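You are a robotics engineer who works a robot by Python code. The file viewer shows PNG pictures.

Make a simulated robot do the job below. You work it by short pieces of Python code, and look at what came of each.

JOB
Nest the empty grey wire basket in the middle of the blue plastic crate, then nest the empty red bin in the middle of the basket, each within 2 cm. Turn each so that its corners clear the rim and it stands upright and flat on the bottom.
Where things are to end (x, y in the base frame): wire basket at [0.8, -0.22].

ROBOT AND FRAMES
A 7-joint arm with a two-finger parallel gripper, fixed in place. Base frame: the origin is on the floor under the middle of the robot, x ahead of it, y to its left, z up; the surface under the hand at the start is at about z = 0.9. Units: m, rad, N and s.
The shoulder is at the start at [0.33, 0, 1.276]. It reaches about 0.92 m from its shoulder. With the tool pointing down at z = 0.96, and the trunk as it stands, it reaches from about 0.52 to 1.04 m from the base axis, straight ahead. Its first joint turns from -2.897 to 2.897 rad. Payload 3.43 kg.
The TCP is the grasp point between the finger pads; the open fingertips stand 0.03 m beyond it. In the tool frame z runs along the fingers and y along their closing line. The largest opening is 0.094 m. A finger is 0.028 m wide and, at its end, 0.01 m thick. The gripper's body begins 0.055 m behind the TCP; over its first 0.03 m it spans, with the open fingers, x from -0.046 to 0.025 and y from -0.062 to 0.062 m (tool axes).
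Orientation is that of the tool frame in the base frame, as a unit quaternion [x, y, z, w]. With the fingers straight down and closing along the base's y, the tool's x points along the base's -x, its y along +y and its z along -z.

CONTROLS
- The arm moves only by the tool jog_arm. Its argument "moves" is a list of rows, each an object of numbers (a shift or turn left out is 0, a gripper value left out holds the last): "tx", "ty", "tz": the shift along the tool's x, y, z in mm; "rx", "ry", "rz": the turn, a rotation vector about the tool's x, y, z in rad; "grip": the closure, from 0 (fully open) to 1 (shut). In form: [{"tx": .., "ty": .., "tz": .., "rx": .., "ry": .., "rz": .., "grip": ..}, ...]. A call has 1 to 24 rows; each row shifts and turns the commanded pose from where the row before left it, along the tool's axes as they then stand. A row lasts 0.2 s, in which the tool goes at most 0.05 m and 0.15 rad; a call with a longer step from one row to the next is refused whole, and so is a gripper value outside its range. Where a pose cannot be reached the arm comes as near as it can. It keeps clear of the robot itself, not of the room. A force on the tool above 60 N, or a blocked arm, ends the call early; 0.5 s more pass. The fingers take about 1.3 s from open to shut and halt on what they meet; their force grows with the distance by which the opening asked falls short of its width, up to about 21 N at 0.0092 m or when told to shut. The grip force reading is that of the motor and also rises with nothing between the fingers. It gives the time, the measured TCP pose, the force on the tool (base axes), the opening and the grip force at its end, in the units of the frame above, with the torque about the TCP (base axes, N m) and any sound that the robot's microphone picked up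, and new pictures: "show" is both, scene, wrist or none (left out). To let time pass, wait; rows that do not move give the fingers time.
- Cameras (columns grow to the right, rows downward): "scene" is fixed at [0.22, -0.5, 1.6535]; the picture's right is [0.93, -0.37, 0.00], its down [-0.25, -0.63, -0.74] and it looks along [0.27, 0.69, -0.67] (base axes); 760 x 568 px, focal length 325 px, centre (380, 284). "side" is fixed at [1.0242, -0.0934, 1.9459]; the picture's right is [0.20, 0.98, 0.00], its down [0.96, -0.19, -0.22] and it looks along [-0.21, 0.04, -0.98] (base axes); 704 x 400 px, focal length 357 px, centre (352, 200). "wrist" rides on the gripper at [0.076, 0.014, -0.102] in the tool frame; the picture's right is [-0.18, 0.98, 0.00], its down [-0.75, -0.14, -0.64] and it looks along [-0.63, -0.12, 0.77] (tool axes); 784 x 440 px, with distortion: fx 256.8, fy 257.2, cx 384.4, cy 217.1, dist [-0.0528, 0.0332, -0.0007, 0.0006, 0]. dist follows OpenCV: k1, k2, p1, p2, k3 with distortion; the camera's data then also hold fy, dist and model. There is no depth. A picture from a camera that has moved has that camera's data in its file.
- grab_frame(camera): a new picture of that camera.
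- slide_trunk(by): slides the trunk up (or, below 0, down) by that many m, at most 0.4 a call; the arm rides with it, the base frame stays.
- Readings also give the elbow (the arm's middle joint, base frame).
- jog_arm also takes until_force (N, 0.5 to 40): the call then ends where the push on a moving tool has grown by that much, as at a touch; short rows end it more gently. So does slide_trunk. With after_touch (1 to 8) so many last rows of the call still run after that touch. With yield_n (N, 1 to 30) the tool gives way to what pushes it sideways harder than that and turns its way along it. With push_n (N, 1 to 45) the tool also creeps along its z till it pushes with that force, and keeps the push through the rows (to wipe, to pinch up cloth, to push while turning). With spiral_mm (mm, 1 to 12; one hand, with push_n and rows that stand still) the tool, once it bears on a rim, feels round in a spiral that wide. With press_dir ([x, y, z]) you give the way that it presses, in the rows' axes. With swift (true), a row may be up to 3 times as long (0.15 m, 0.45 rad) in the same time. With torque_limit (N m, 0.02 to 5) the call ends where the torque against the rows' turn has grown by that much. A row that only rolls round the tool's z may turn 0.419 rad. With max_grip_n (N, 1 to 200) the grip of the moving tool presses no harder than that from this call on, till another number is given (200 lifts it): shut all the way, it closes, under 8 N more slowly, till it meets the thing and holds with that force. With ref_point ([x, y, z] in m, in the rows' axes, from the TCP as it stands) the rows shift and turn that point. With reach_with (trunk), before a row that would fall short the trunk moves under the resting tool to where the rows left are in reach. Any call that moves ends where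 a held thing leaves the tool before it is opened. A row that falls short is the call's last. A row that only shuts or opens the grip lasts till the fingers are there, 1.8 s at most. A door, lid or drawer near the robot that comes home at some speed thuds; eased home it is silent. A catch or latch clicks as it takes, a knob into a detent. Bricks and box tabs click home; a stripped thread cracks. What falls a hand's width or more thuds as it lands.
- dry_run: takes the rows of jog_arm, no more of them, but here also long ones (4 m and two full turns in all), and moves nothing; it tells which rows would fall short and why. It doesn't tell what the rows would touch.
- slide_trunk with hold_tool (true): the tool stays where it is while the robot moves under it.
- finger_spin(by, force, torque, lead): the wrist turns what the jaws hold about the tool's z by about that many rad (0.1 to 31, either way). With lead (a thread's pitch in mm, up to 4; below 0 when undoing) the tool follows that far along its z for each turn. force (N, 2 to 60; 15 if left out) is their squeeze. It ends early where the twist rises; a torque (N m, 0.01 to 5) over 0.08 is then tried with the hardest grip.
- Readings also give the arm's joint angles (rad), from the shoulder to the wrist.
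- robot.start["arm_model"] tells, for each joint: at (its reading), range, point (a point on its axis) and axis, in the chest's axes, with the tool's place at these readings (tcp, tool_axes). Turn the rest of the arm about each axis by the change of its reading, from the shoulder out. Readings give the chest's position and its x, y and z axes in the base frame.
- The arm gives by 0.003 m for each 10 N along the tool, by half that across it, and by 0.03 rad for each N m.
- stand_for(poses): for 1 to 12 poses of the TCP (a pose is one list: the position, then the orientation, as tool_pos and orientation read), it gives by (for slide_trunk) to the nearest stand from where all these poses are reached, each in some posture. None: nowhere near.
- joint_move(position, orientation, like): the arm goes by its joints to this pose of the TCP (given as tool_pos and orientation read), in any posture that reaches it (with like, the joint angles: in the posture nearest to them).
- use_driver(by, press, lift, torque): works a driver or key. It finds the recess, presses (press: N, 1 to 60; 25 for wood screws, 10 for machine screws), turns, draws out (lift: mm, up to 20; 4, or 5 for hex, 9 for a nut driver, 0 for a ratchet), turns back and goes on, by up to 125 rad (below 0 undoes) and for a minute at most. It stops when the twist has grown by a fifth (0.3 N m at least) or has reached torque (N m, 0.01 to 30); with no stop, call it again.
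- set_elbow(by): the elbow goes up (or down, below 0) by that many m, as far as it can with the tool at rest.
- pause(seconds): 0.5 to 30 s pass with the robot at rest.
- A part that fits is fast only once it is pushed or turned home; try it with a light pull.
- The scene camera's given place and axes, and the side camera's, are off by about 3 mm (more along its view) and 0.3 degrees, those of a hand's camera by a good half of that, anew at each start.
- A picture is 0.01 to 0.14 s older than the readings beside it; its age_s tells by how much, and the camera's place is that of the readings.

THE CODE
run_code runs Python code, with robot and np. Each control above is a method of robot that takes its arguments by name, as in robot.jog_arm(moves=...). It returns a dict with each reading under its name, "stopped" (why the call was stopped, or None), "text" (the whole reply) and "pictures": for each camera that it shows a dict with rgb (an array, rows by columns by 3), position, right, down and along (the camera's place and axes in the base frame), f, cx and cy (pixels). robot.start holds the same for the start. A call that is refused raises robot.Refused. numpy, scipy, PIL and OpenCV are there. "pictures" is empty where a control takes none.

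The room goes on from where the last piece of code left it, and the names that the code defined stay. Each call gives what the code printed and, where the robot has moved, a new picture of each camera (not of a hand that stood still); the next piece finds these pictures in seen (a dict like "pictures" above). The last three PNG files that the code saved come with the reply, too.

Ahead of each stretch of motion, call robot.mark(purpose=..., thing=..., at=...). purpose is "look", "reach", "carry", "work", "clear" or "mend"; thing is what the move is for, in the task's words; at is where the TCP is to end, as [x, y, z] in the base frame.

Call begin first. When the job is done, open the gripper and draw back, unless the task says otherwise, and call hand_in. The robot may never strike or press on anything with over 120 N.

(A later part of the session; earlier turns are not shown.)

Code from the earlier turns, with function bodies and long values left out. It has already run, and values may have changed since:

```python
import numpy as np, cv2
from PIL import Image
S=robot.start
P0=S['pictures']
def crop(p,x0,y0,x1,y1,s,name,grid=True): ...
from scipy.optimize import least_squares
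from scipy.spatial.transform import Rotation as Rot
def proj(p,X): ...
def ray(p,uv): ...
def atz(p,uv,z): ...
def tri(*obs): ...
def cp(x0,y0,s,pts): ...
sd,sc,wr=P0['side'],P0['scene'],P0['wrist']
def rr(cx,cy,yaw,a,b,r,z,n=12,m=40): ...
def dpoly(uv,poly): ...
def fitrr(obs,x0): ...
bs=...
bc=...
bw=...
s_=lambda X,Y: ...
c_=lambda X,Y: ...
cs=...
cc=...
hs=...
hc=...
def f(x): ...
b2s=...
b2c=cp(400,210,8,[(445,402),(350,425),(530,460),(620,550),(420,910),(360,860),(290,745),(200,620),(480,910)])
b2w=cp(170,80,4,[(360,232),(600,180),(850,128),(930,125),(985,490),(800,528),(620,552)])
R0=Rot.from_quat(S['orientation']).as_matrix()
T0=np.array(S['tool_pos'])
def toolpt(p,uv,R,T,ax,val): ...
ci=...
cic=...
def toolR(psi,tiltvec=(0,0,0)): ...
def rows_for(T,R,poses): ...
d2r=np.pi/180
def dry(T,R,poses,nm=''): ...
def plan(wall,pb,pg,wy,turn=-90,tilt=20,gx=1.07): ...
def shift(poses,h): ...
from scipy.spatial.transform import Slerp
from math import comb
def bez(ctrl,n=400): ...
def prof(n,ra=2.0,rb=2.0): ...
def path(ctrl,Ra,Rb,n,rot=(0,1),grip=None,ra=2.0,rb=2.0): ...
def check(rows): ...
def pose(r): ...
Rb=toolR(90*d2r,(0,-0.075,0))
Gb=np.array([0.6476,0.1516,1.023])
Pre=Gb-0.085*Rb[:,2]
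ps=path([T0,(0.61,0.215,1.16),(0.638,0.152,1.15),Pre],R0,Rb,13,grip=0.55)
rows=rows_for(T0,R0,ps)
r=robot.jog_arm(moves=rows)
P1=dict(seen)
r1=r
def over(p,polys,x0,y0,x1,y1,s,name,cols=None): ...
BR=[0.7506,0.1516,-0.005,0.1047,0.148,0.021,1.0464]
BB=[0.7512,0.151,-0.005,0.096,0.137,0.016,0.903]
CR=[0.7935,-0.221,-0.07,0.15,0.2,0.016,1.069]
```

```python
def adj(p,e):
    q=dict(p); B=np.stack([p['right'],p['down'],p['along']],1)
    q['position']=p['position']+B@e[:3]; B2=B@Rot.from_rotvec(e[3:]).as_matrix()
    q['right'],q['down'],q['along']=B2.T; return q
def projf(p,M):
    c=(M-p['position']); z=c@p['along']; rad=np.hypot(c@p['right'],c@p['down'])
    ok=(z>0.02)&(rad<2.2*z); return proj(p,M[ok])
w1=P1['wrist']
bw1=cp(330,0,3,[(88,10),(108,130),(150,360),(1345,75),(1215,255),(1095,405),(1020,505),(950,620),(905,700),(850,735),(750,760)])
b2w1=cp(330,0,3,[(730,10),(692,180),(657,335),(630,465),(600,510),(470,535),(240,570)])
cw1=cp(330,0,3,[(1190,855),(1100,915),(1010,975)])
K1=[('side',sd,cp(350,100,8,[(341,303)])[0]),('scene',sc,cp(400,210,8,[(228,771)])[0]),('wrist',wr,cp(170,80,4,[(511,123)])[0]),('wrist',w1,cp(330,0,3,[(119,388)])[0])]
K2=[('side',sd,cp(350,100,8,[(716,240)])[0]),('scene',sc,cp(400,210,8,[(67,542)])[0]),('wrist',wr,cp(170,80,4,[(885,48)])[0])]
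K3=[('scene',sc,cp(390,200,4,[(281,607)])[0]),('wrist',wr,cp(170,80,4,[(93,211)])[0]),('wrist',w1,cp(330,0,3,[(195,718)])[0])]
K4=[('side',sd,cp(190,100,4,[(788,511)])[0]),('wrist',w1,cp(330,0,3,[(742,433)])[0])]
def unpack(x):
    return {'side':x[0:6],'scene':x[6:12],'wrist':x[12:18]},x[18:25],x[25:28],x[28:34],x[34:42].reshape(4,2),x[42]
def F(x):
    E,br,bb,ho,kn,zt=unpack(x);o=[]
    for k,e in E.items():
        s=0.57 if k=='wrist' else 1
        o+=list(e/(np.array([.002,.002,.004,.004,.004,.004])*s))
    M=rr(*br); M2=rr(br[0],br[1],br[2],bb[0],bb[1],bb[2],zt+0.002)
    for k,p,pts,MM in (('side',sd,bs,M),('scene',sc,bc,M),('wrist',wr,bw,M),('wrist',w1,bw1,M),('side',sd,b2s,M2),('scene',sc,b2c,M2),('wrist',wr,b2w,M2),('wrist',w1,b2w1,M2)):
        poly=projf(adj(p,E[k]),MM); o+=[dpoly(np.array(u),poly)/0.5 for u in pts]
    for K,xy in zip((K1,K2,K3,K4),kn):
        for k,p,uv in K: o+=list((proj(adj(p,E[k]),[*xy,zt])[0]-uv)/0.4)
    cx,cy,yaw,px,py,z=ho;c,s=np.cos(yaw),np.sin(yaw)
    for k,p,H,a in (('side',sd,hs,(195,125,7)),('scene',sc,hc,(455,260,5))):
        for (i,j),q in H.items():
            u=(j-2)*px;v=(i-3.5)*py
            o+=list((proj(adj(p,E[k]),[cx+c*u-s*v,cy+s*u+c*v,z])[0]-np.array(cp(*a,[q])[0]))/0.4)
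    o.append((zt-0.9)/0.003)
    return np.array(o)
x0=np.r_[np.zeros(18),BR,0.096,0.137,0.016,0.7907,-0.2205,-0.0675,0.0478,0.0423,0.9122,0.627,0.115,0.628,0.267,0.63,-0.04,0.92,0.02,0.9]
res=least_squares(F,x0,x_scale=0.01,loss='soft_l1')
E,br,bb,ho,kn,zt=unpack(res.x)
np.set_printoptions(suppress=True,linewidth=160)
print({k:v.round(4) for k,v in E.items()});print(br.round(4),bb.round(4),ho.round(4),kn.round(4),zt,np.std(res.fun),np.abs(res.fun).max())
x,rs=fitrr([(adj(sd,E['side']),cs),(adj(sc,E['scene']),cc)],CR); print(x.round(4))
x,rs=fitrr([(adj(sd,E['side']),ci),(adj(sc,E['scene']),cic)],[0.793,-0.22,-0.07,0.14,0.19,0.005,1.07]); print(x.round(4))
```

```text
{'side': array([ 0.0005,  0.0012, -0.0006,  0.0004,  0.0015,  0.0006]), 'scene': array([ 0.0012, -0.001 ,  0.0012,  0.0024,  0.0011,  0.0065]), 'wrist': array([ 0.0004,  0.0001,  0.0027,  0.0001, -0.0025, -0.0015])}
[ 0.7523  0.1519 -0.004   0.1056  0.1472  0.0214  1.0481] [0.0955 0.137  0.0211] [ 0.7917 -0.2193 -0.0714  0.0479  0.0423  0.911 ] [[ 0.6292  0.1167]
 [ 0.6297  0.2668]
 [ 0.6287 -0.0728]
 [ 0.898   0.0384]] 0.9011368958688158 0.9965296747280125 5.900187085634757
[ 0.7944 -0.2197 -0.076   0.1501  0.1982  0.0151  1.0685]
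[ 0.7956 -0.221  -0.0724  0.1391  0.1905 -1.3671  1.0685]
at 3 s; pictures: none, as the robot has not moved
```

```python
T,R=pose(r1)
Gb=np.array([0.6484,0.152,1.025])
ps=path([T,Gb],R,Rb,5,grip=0.65,ra=1.5,rb=2.5)
rows=rows_for(T,R,ps)+[{'grip':1.0}];check(rows)
robot.mark(purpose="reach",thing="wire basket",at=Gb.tolist())
r=robot.jog_arm(moves=rows); print(r['text'])
```

```text
Traceback (most recent call last):
  File "code14", line 5, in <module>
    rows=rows_for(T,R,ps)+[{'grip':1.0}];check(rows)
                                         ~~~~~^^^^^^
  File "code10", line 18, in check
    print(len(rows),'rows; max step',max(np.linalg.norm([r['tx'],r['ty'],r['tz']]) for r in rows).round(1),'max turn',max(np.linalg.norm([r['rx'],r['ry'],r['rz']]) for r in rows).round(3))
                                     ~~~^^^^^^^^^^^^^^^^^^^^^^^^^^^^^^^^^^^^^^^^^^^^^^^^^^^^^^^^^
  File "code10", line 18, in <genexpr>
    print(len(rows),'rows; max step',max(np.linalg.norm([r['tx'],r['ty'],r['tz']]) for r in rows).round(1),'max turn',max(np.linalg.norm([r['rx'],r['ry'],r['rz']]) for r in rows).round(3))
                                                         ~^^^^^^
KeyError: 'tx'
at 3 s; pictures: none, as the robot has not moved
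```

```python
def check(rows):
    print(len(rows),'rows; max step',max(np.linalg.norm([q.get(k,0) for k in('tx','ty','tz')]) for q in rows).round(1),'max turn',max(np.linalg.norm([q.get(k,0) for k in('rx','ry','rz')]) for q in rows).round(3))
check(rows)
robot.mark(purpose="reach",thing="wire basket",at=Gb.tolist())
r=robot.jog_arm(moves=rows); print(r['text'])
```

```text
6 rows; max step 26.7 max turn 0.002
t: 5.4
tool_pos: [0.6493, 0.1517, 1.0229]
orientation: [0.705, 0.708, 0.031, 0.025]
ft_force: [-0.9, -1.1, 0.3]
moment: [0.0, -0.19, -0.05]
finger_gap: 0.0084
grip_force: 21.0
joint angles: [-1.534, 1.374, 1.59, 2.157, -1.344, -1.604, 0.955]
elbow: [0.3794, 0.361, 1.2065]
joints allow a turn about the tool's z of: [0.873, -4.014]
trunk travel left (down, up): [-0.471, 0.139]
chest position: [0.3305, -0.0002, 1.2801]
chest axes: [[1.0, 0.0, -0.0001], [0.0, 1.0, -0.0001], [0.0001, 0.0001, 1.0]]
at 5 s; pictures: scene, wrist, side
```

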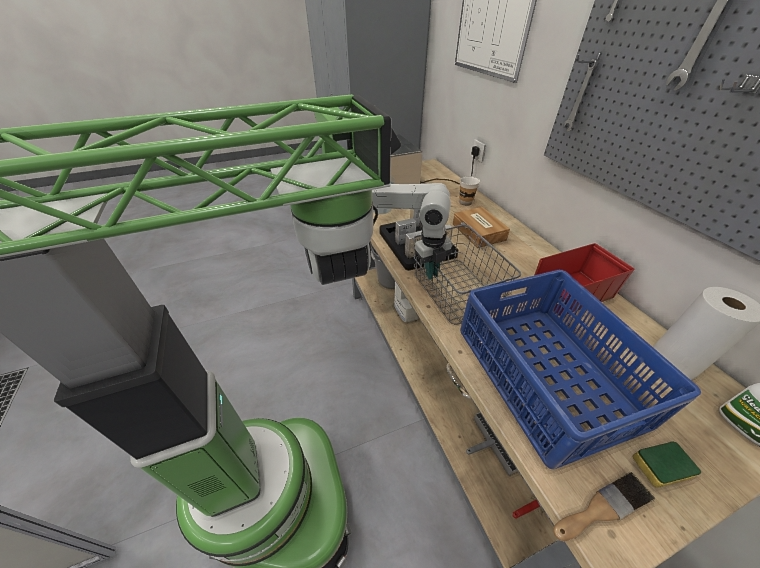

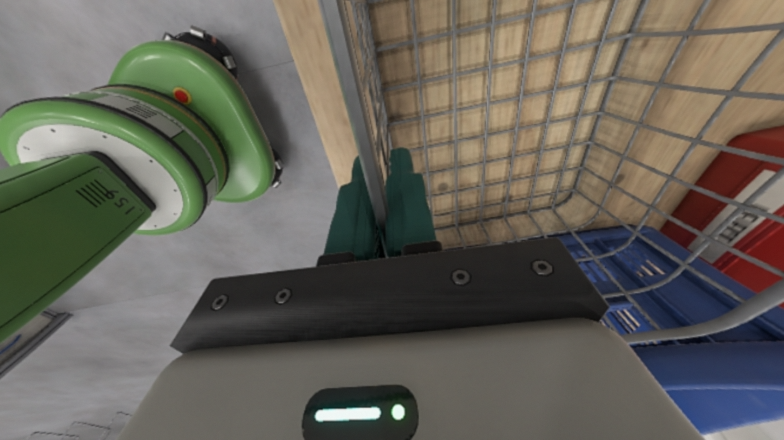

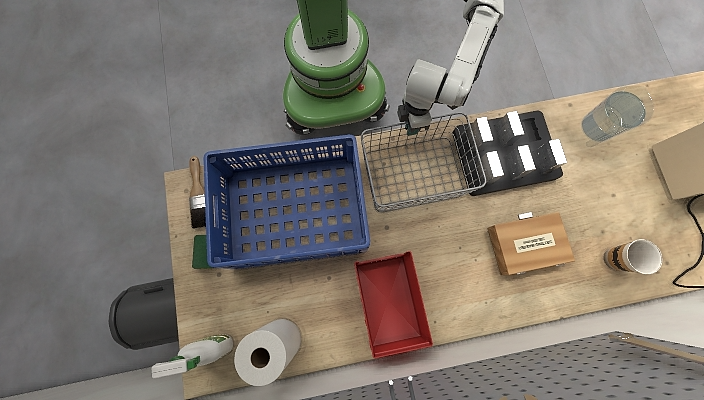

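```python
P2=dict(seen); r2=r
robot.mark(purpose="carry",thing="wire basket",at=[0.691,-0.212,1.034])
r=robot.slide_trunk(by=0.07); print(r['text'])
```

```text
t: 6.8
tool_pos: [0.6493, 0.1513, 1.0919]
orientation: [0.704, 0.709, 0.025, 0.023]
ft_force: [1.2, -0.2, -6.1]
moment: [0.0, 0.54, 0.01]
finger_gap: 0.0085
grip_force: 21.3
joint angles: [-1.531, 1.379, 1.592, 2.15, -1.353, -1.606, 0.956]
elbow: [0.3814, 0.362, 1.2796]
trunk travel left (down, up): [-0.545, 0.065]
chest position: [0.3303, -0.0001, 1.3494]
chest axes: [[1.0, 0.0, -0.0003], [0.0, 1.0, -0.0001], [0.0003, 0.0001, 1.0]]
at 7 s; pictures: scene, wrist, side
```

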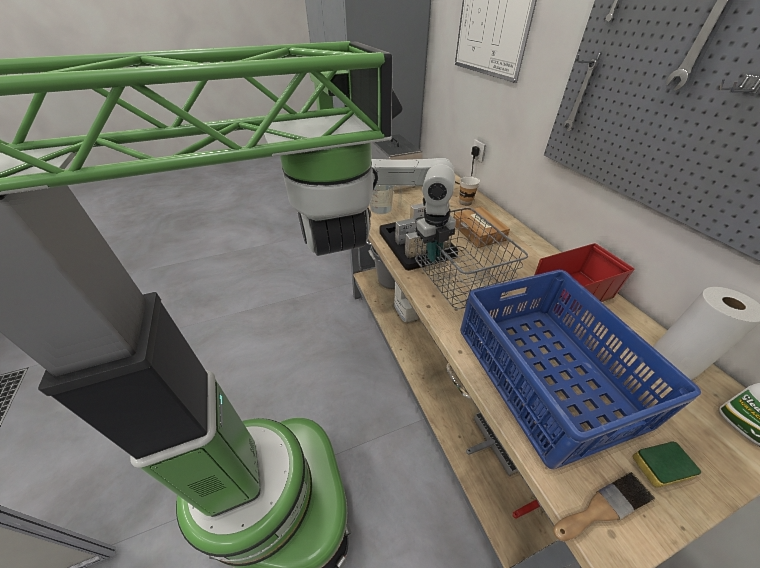

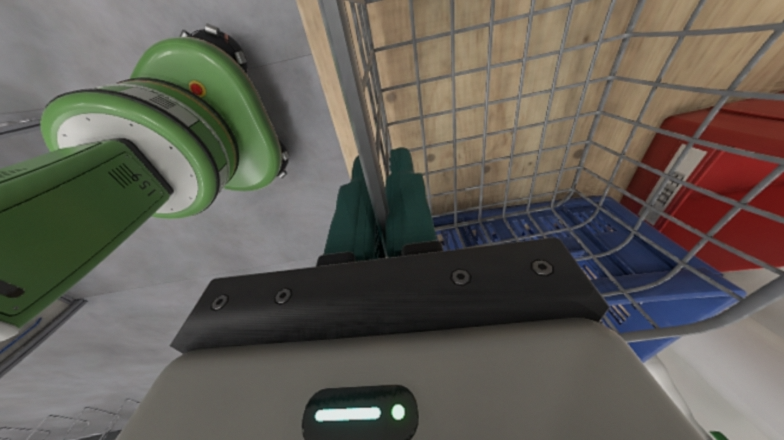

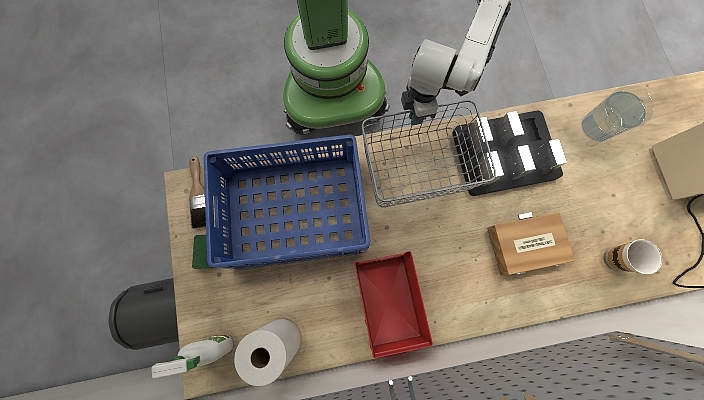

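```python
P3=dict(seen); r3=r
def edge_img(p): return cv2.cvtColor(p['rgb'],cv2.COLOR_RGB2GRAY).astype(np.float32)
T2,R2=pose(r2);T3,R3=pose(r3)
Mrim=rr(*br); Mbot=rr(br[0],br[1],br[2],bb[0],bb[1],bb[2],zt+0.002)
def carry(M,Ta,Ra,Tb,Rb_): return (M-Ta)@Ra@Rb_.T+Tb
A=lambda P,k: adj(P[k],E[k])
ms=[carry(M,T2,R2,T3,R3) for M in (Mrim,Mbot)]
over(A(P3,'wrist'),ms,300,0,784,360,2.5,'a.png') if False else over(A(P3,'wrist'),ms,300,0,784,360,3,'a.png')
over(A(P3,'side'),ms,350,90,510,220,8,'b.png')
over(A(P3,'scene'),ms,400,195,540,320,8,'c.png')
print(Rot.from_matrix(R3@R2.T).as_rotvec())
```

```text
[-0.00578999  0.01128388  0.00265091]
at 7 s; pictures: a.png, b.png, c.png
```

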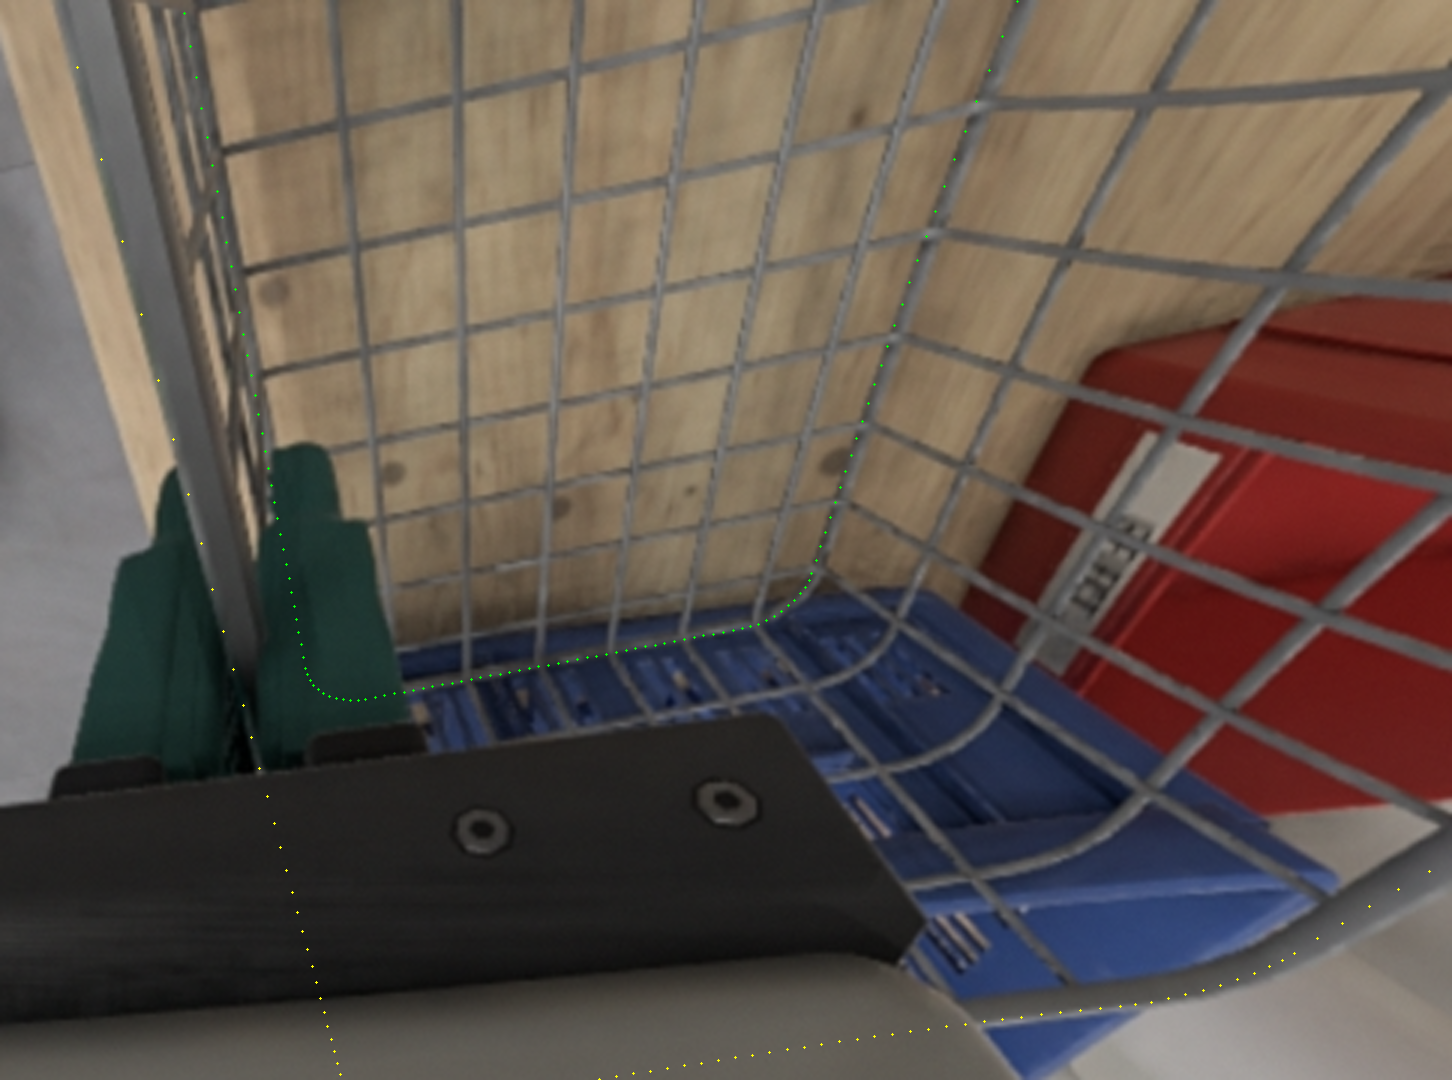

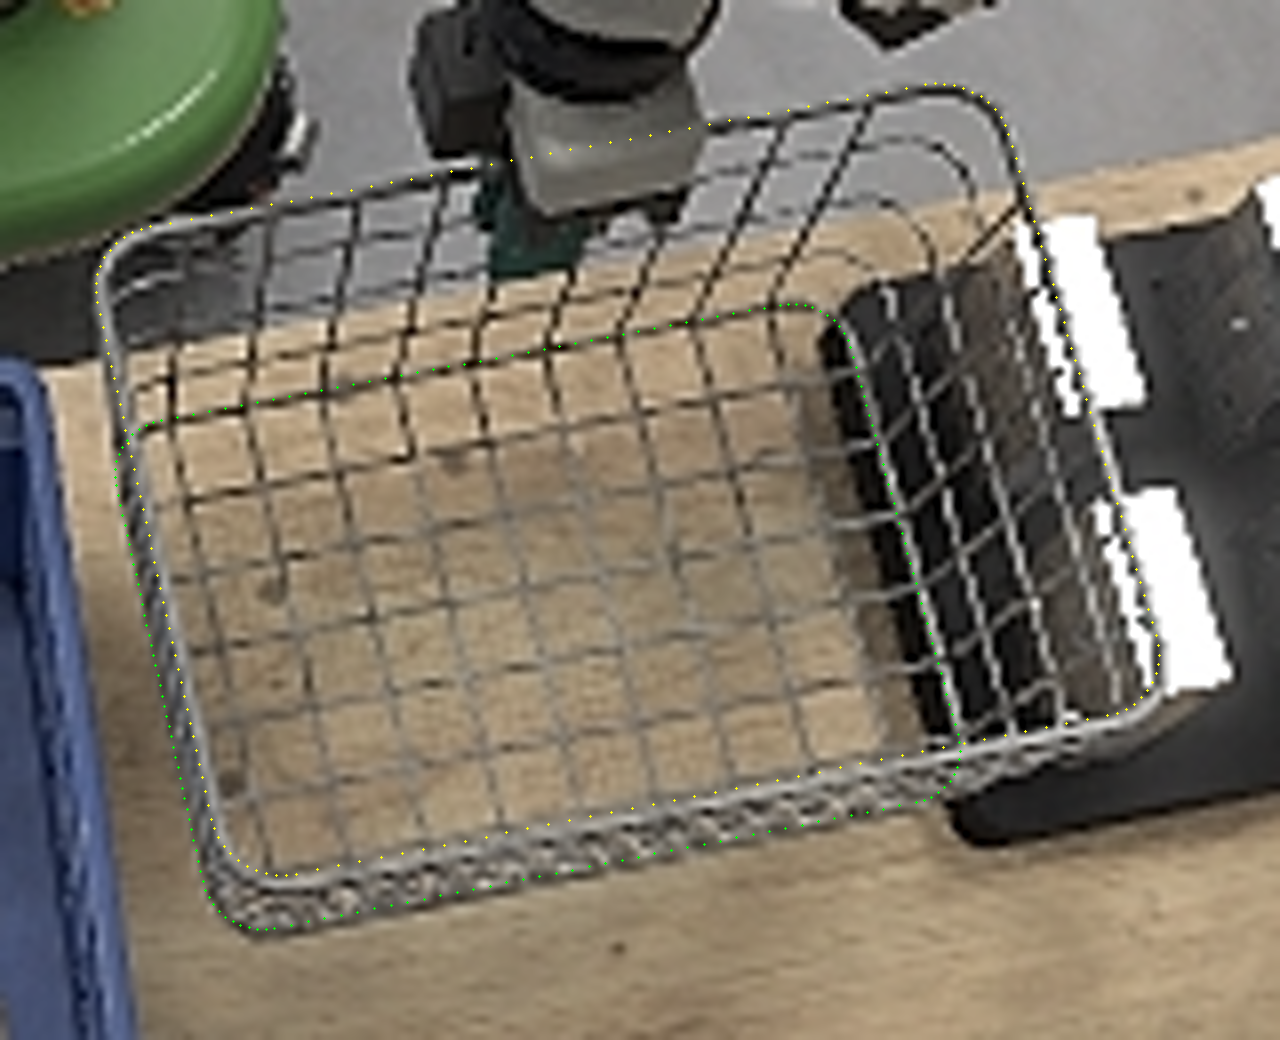

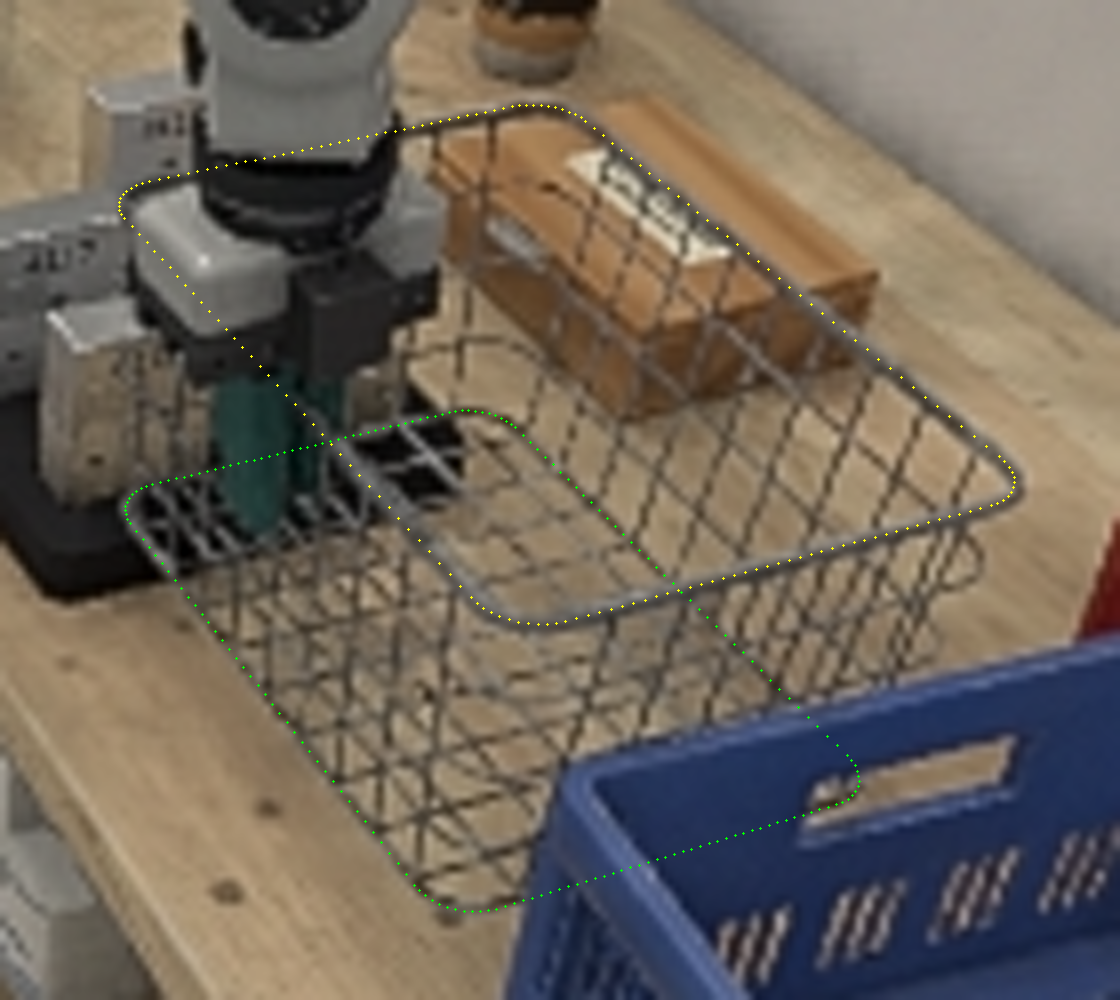

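```python
def fillet(pts,rads):
    pts=[np.array(p,float) for p in pts]; out=[pts[0][None]]
    for i in range(1,len(pts)-1):
        a,b,c=pts[i-1:i+2]; ra_,rb_=rads[i-1]
        p=b+(a-b)/np.linalg.norm(a-b)*ra_; q=b+(c-b)/np.linalg.norm(c-b)*rb_
        out.append(bez([p,b,q],60))
    out.append(pts[-1][None]); return np.vstack(out)
def pathC(C,Ra,Rb,n,rot=(0,1),grip=None,ra=2.0,rb=2.0):
    s=np.r_[0,np.cumsum(np.linalg.norm(np.diff(C,axis=0),axis=1))]; s/=s[-1]
    sl=Slerp([0,1],Rot.from_matrix([Ra,Rb])); out=[]
    for u in prof(n,ra,rb):
        P=np.array([np.interp(u,s,C[:,i]) for i in range(3)])
        w=float(np.clip((u-rot[0])/(rot[1]-rot[0]),0,1))
        out.append((P,sl(w).as_matrix(),grip))
    return out
RV=lambda *v: Rot.from_rotvec(v).as_matrix()
Rp=RV(0,0,-0.071)@RV(0.005,-0.012,0)@R3
Tp=np.array([0.6927,-0.213,1.06])
C=fillet([T3,(0.652,0.152,1.235),(Tp[0],Tp[1],1.235),Tp],[(0.06,0.07),(0.07,0.07)])
ps=pathC(C,R3,Rp,24,rot=(0.15,0.7),ra=3,rb=4)
rows=rows_for(T3,R3,ps);check(rows)
from scipy.spatial import cKDTree
crim=np.vstack([rr(0.794,-0.22,-0.073,a,a+0.05,0.01,z,m=150) for a in (0.139,0.145,0.15) for z in (1.069,1.06,1.04,1.02)])
tree=cKDTree(crim)
Mb=np.vstack([Mbot*(1-w)+Mrim*w for w in np.linspace(0,1,8)]+[rr(br[0],br[1],br[2],bb[0]*k,bb[1]*k,0.005,zt) for k in (0.2,0.4,0.6,0.8,0.9)])+[0.0015,0,0]
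print([round(tree.query(carry(Mb,T2,R2,p[0],p[1]))[0].min(),3) for p in ps])
print(carry(np.array([[br[0]+0.0015,br[1],0.975]]),T2,R2,Tp,Rp))
dry(T3,R3,ps)
```

```text
24 rows; max step 31.0 max turn 0.006
[np.float64(0.019), np.float64(0.021), np.float64(0.023), np.float64(0.024), np.float64(0.025), np.float64(0.036), np.float64(0.042), np.float64(0.043), np.float64(0.043), np.float64(0.043), np.float64(0.043), np.float64(0.044), np.float64(0.044), np.float64(0.044), np.float64(0.044), np.float64(0.044), np.float64(0.046), np.float64(0.041), np.float64(0.038), np.float64(0.036), np.float64(0.035), np.float64(0.033), np.float64(0.032), np.float64(0.032)]
[[ 0.79696691 -0.21999739  1.01217527]]
 every row is in reach
at 7 s; pictures: scene, wrist, side
```

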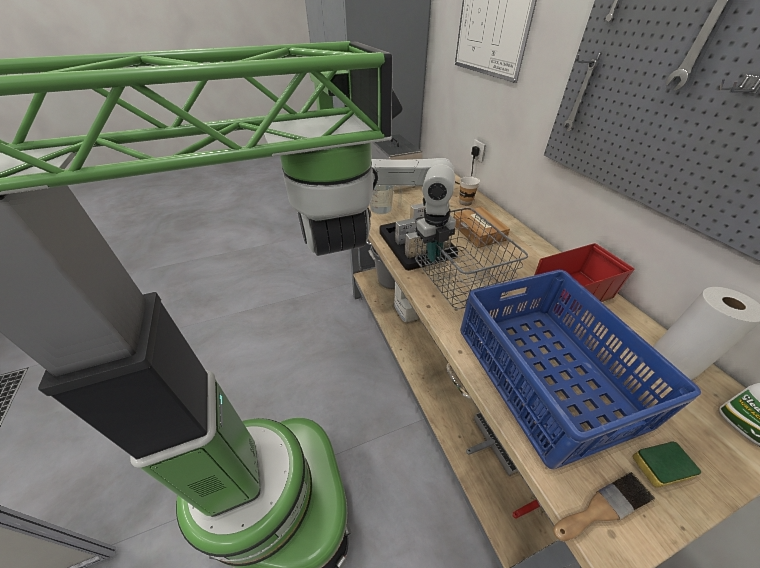

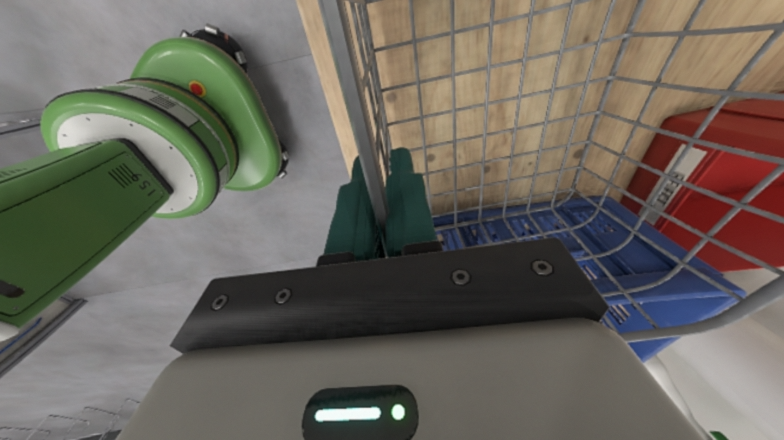

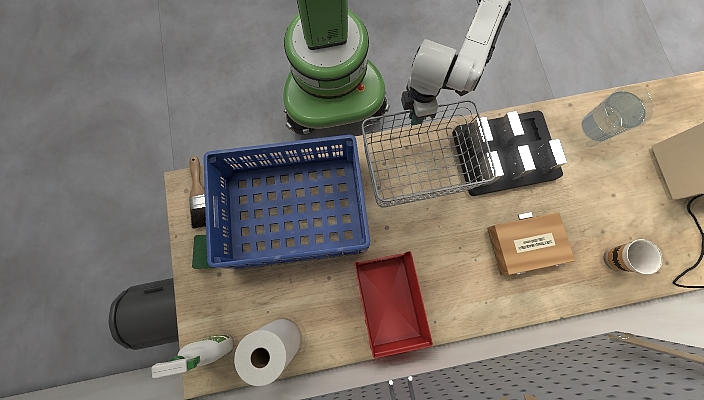

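```python
robot.mark(purpose="carry",thing="wire basket",at=[0.693,-0.213,1.034])
r=robot.jog_arm(moves=rows); print(r['text']); r4=r; print(Tp,Rot.from_matrix(pose(r)[1]@Rp.T).as_rotvec())
```

```text
t: 8.7
tool_pos: [0.6513, 0.1407, 1.212]
orientation: [0.705, 0.708, 0.032, 0.025]
ft_force: [-0.5, -1.1, -5.7]
moment: [0.03, 0.57, -0.06]
finger_gap: 0.0093
grip_force: 20.3
joint angles: [-1.428, 1.445, 1.225, 2.147, -1.588, -1.874, 0.874]
elbow: [0.4196, 0.3633, 1.3052]
joints allow a turn about the tool's z of: [2.094, -3.84]
the upper arm leant on something, up to 11 N
trunk travel left (down, up): [-0.541, 0.069]
chest position: [0.3307, -0.0005, 1.3366]
chest axes: [[1.0, -0.0002, -0.0005], [0.0002, 1.0, 0.0001], [0.0005, -0.0001, 1.0]]
stops so far: 1
stopped in row 7: the arm was blocked (arm near the robot's body); the commanded pose is now the measured one
[ 0.6927 -0.213   1.06  ] [ 0.00219855 -0.00076416  0.06840675]
at 9 s; pictures: scene, wrist, side
```

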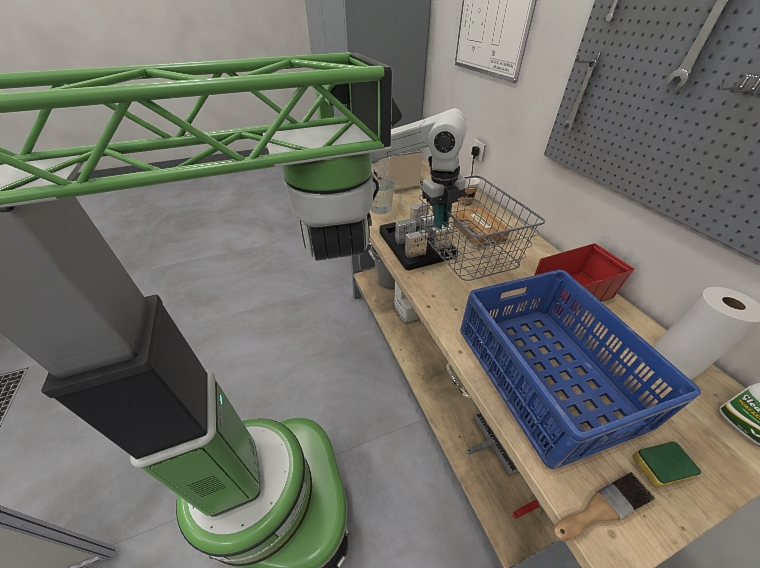

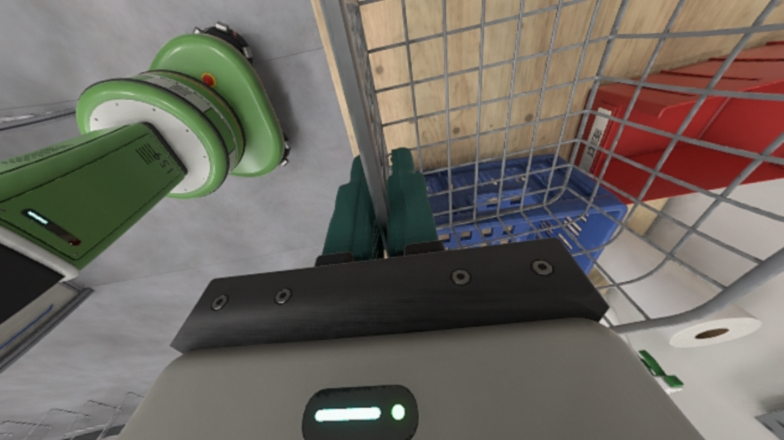

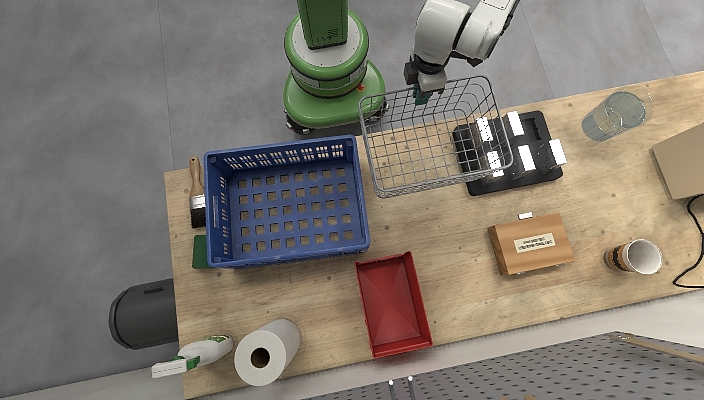

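```python
P4=dict(seen)
crop(P4['scene'],260,40,500,290,5,'a.png')
crop(P0['scene'],250,80,440,300,5,'b.png')
crop(P3['scene'],260,30,470,270,5,'c.png')
T4,R4=pose(r4)
scs=dict(sc); scs['position']=sc['position']-np.array([0,0,1.3494-1.2764])
print(tri((sc,(400,148)),(scs,(402,108))))
for d in [(0.03,0,0),(0.1,0,0),(0,-0.03,0),(0,-0.1,0),(0,0,0.02),(0,0,0.05),(0,0,-0.05),(0.04,-0.35,0),(0.04,-0.35,0.02)]:
    dry(T4,R4,[(T4+np.array(d),R4)],str(d))
```

```text
(array([0.5021, 0.1066, 1.4151]), [array([ 0.2, -0. ]), array([-0.2, -0. ])])
(0.03, 0, 0) every row is in reach
(0.1, 0, 0) every row is in reach
(0, -0.03, 0) every row is in reach
(0, -0.1, 0) every row is in reach
(0, 0, 0.02) every row is in reach
(0, 0, 0.05) would fall short: row 1 (row 1: the arm would meet the robot's body; short by 0.008 m and 0.0 rad; another posture of the arm reaches the last pose; with reach_with the robot looks for a place from which the rows are in reach)
(0, 0, -0.05) every row is in reach
(0.04, -0.35, 0) every row is in reach
(0.04, -0.35, 0.02) every row is in reach
at 9 s; pictures: scene, wrist, side, a.png, b.png, c.png
```

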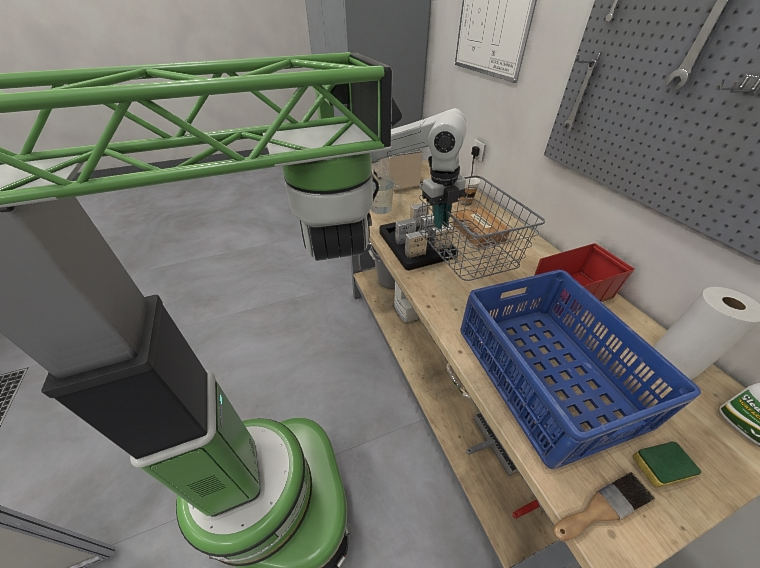

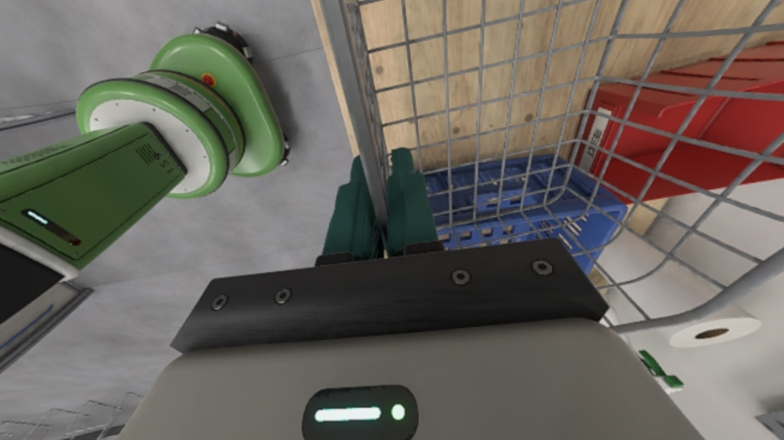

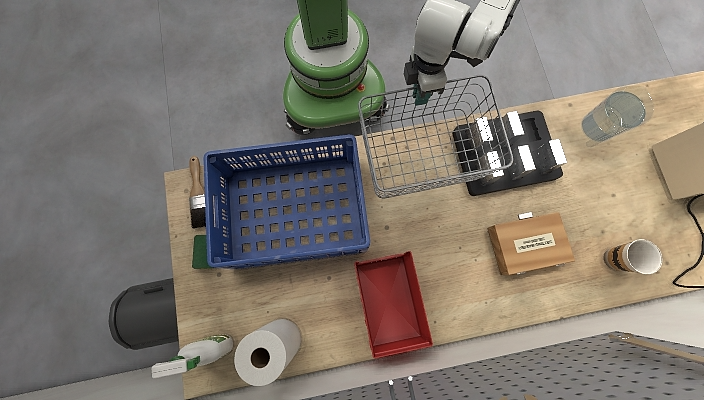

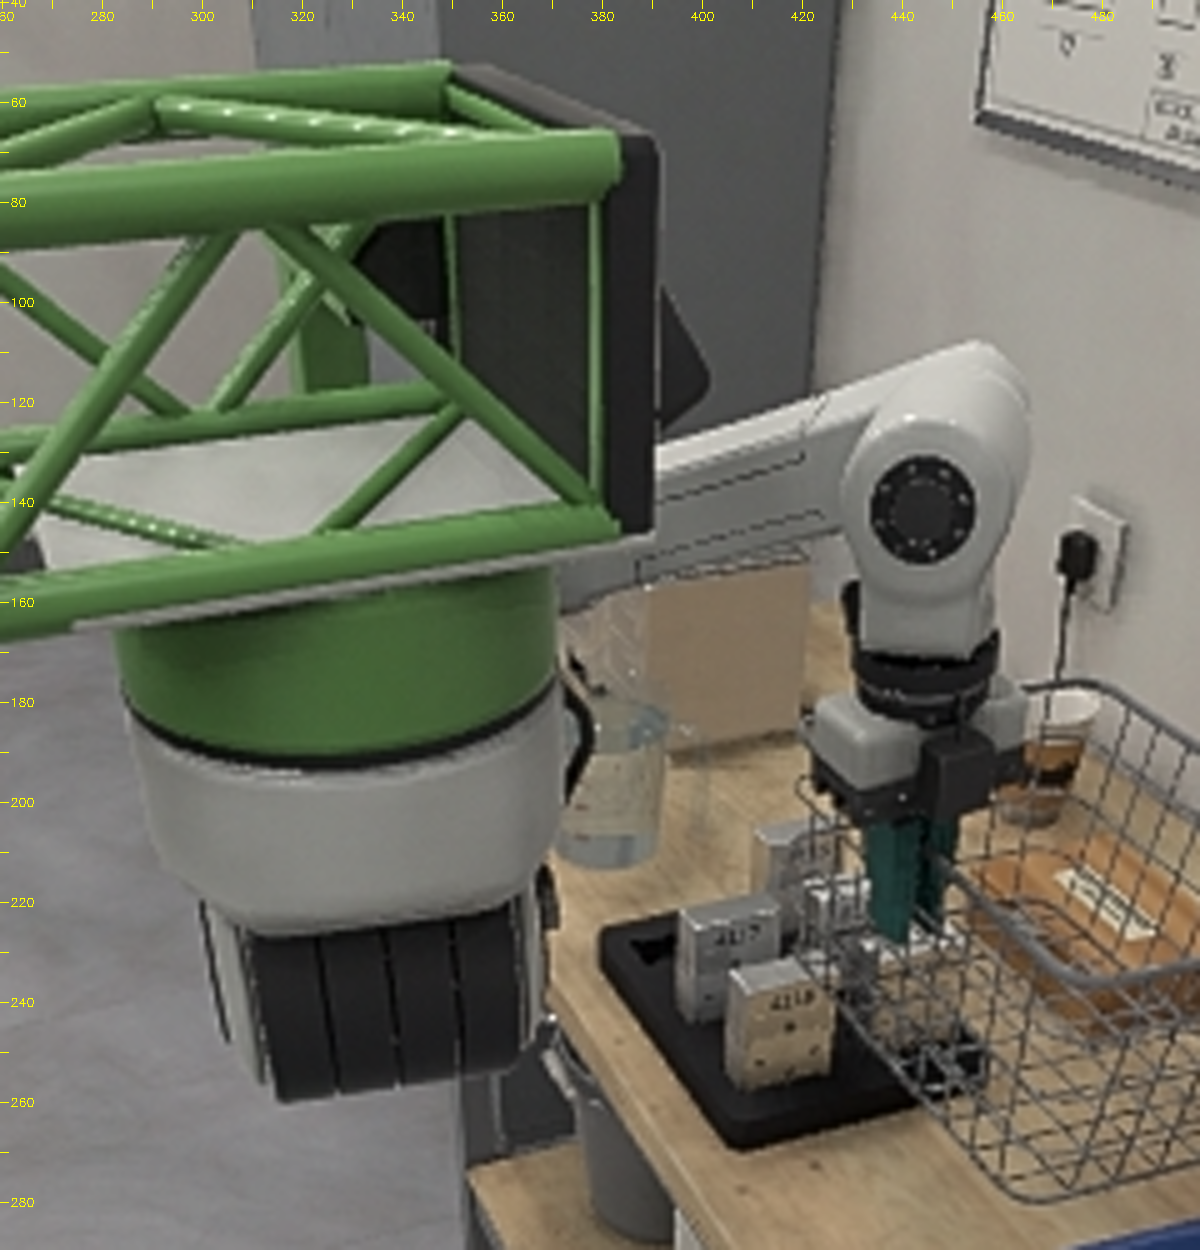

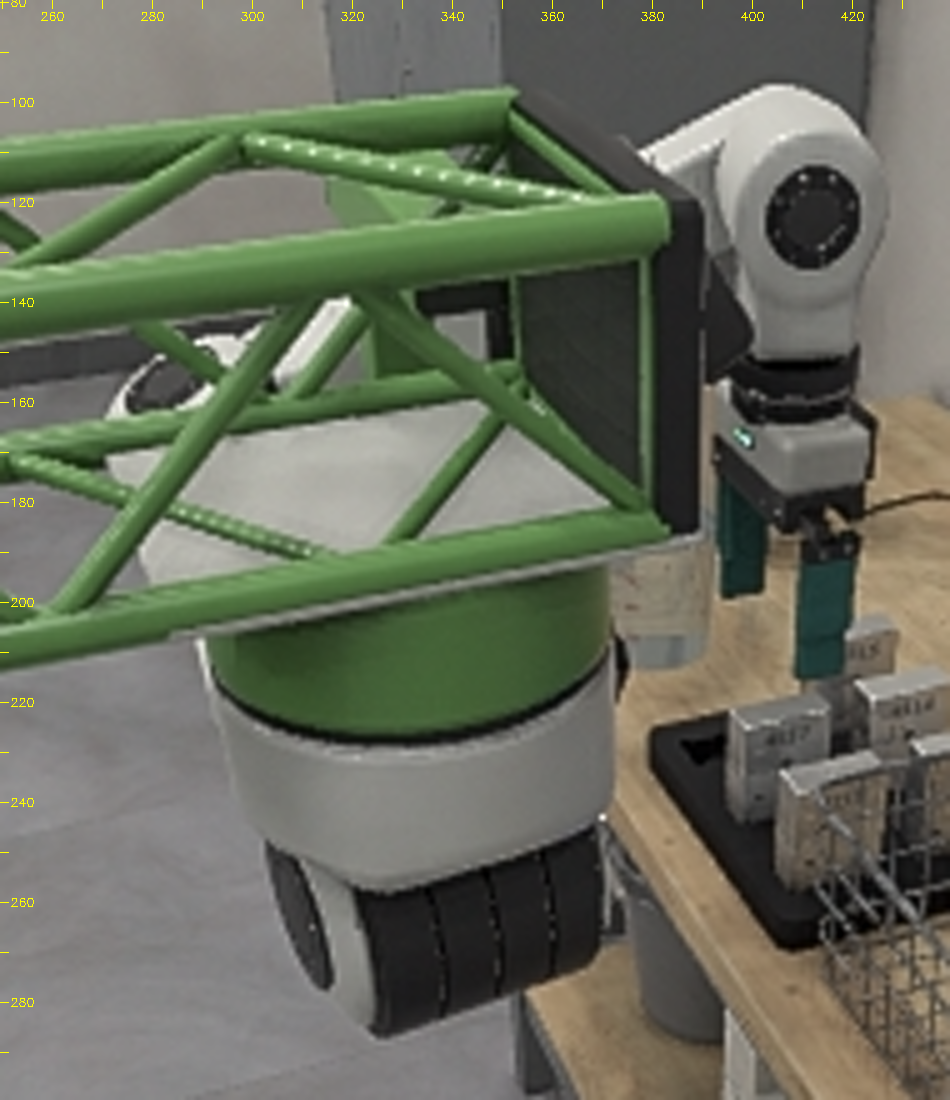

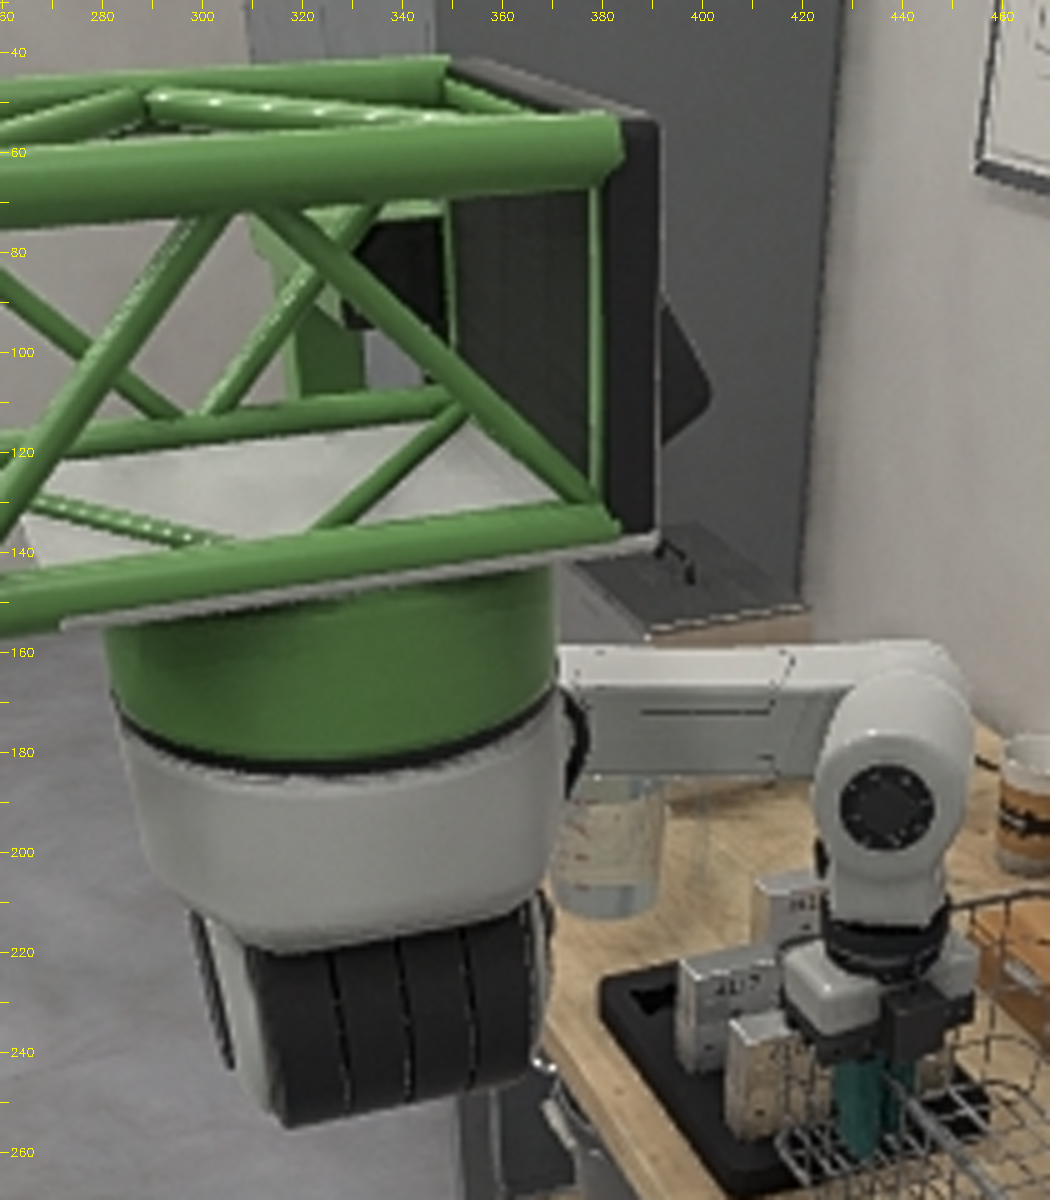

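```python
AM=S['arm_model']; q_at=np.array(AM['at']); PT=np.array(AM['point']); AX=np.array(AM['axis']); AX/=np.linalg.norm(AX,axis=1)[:,None]; RNG=np.array(AM['range'])
def fk(q):
    Rm=np.eye(3);t=np.zeros(3);pts=[];axs=[]
    for i in range(7):
        p=Rm@PT[i]+t;a=Rm@AX[i];pts.append(p);axs.append(a)
        Ri=Rot.from_rotvec(a*(q[i]-q_at[i])).as_matrix()
        Rm,t=Ri@Rm,Ri@(t-p)+p
    return Rm@np.array(AM['tcp'])+t,Rm@np.array(AM['tool_axes']).T,np.array(pts),np.array(axs)
def ikpath(q,poses,chest,sub=10):
    q=np.array(q,float);out=[]
    for p in poses:
        Ta,Ra,_,_=fk(q); sl=Slerp([0,1],Rot.from_matrix([Ra,p[1]])); Tb=np.array(p[0])-chest
        for w in np.linspace(0,1,sub+1)[1:]:
            Tt=Ta+(Tb-Ta)*w;Rt=sl(w).as_matrix()
            for _ in range(3):
                T,R,pts,axs=fk(q)
                J=np.vstack([np.cross(axs,T-pts).T,axs.T]); e=np.r_[Tt-T,Rot.from_matrix(Rt@R.T).as_rotvec()]
                q=np.clip(q+J.T@np.linalg.solve(J@J.T+1e-5*np.eye(6),e),RNG[:,0],RNG[:,1])
        out.append(q.copy())
    return np.array(out)
ch=lambda r: np.array(r['chest position'])
print('model vs real r1',ikpath(S['joint angles'],[pose(r1)],ch(r1))[-1].round(3),r1['joint angles'])
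print('model vs real r2',ikpath(r1['joint angles'],[pose(r2)],ch(r2))[-1].round(3),r2['joint angles'])
print('model vs real r4',ikpath(r3['joint angles'],[pose(r4)],ch(r4))[-1].round(3),r4['joint angles'])
for nm,rr_,d in (('+x',S,(0.033,0,0)),('-y',S,(0,-0.09,0)),('xy',S,(0.033,-0.0165,0)),('diag',S,(0.0153,-0.042,-0.042)),('up',r4,(0,0,0.042))):
    T,R=pose(rr_); print(nm,ikpath(rr_['joint angles'],[(T+np.array(d),R)],ch(rr_))[-1].round(3))
print('rest',ikpath(r4['joint angles'],[(T4+np.array([0.04,-0.35,0.02])*w,R4) for w in np.linspace(0.1,1,10)],ch(r4)).round(3))
a0=cp(250,80,5,[(328,170),(368,310),(372,365)]);a3=cp(260,30,5,[(248,222),(285,335),(288,395)])
for u,v in zip(a0,a3): print(tri((sc,u),(scs,v))[0]-ch(S))
```

```text
model vs real r1 [-1.508  1.388  1.319  2.174 -1.517 -1.82   0.946] [-1.515, 1.443, 1.36, 2.175, -1.541, -1.758, 0.937]
model vs real r2 [-1.539  1.318  1.554  2.158 -1.315 -1.663  0.972] [-1.534, 1.374, 1.59, 2.157, -1.344, -1.604, 0.955]
model vs real r4 [-1.466  1.564  1.314  2.145 -1.647 -1.733  0.885] [-1.428, 1.445, 1.225, 2.147, -1.588, -1.874, 0.874]
+x [-1.617  1.601  1.183  1.862 -1.721 -1.931 -0.281]
-y [-1.575  1.622  1.158  2.124 -1.843 -1.889 -0.605]
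xy [-1.6    1.604  1.182  1.898 -1.737 -1.925 -0.337]
diag [-1.628  1.535  1.237  2.04  -1.695 -1.884 -0.428]
up [-1.404  1.511  1.148  2.106 -1.678 -1.909  0.867]
rest [[-1.338  1.46   1.231  2.172 -1.604 -1.866  0.755]
 [-1.241  1.48   1.236  2.188 -1.619 -1.856  0.637]
 [-1.138  1.502  1.244  2.192 -1.63  -1.845  0.525]
 [-1.032  1.524  1.253  2.184 -1.638 -1.833  0.422]
 [-0.923  1.546  1.264  2.164 -1.643 -1.822  0.33 ]
 [-0.816  1.567  1.277  2.132 -1.645 -1.811  0.251]
 [-0.709  1.587  1.29   2.089 -1.644 -1.801  0.186]
 [-0.606  1.605  1.304  2.035 -1.641 -1.793  0.133]
 [-0.505  1.621  1.318  1.972 -1.636 -1.785  0.094]
 [-0.406  1.636  1.332  1.9   -1.629 -1.779  0.067]]
[0.0381 0.2652 0.1763]
[0.0157 0.1088 0.1698]
[0.0118 0.0952 0.1551]
at 9 s; pictures: none, as the robot has not moved
```

```python
ms=[carry(M+[0.0015,0,0],T2,R2,T4,R4) for M in (Mrim,Mbot)]
over(A(P4,'wrist'),ms,300,0,784,360,3,'a.png')
over(A(P4,'side'),ms,350,65,530,205,7,'b.png')
over(A(P4,'scene'),ms,410,165,560,290,8,'c.png')
```

```text
at 9 s; pictures: a.png, b.png, c.png
```

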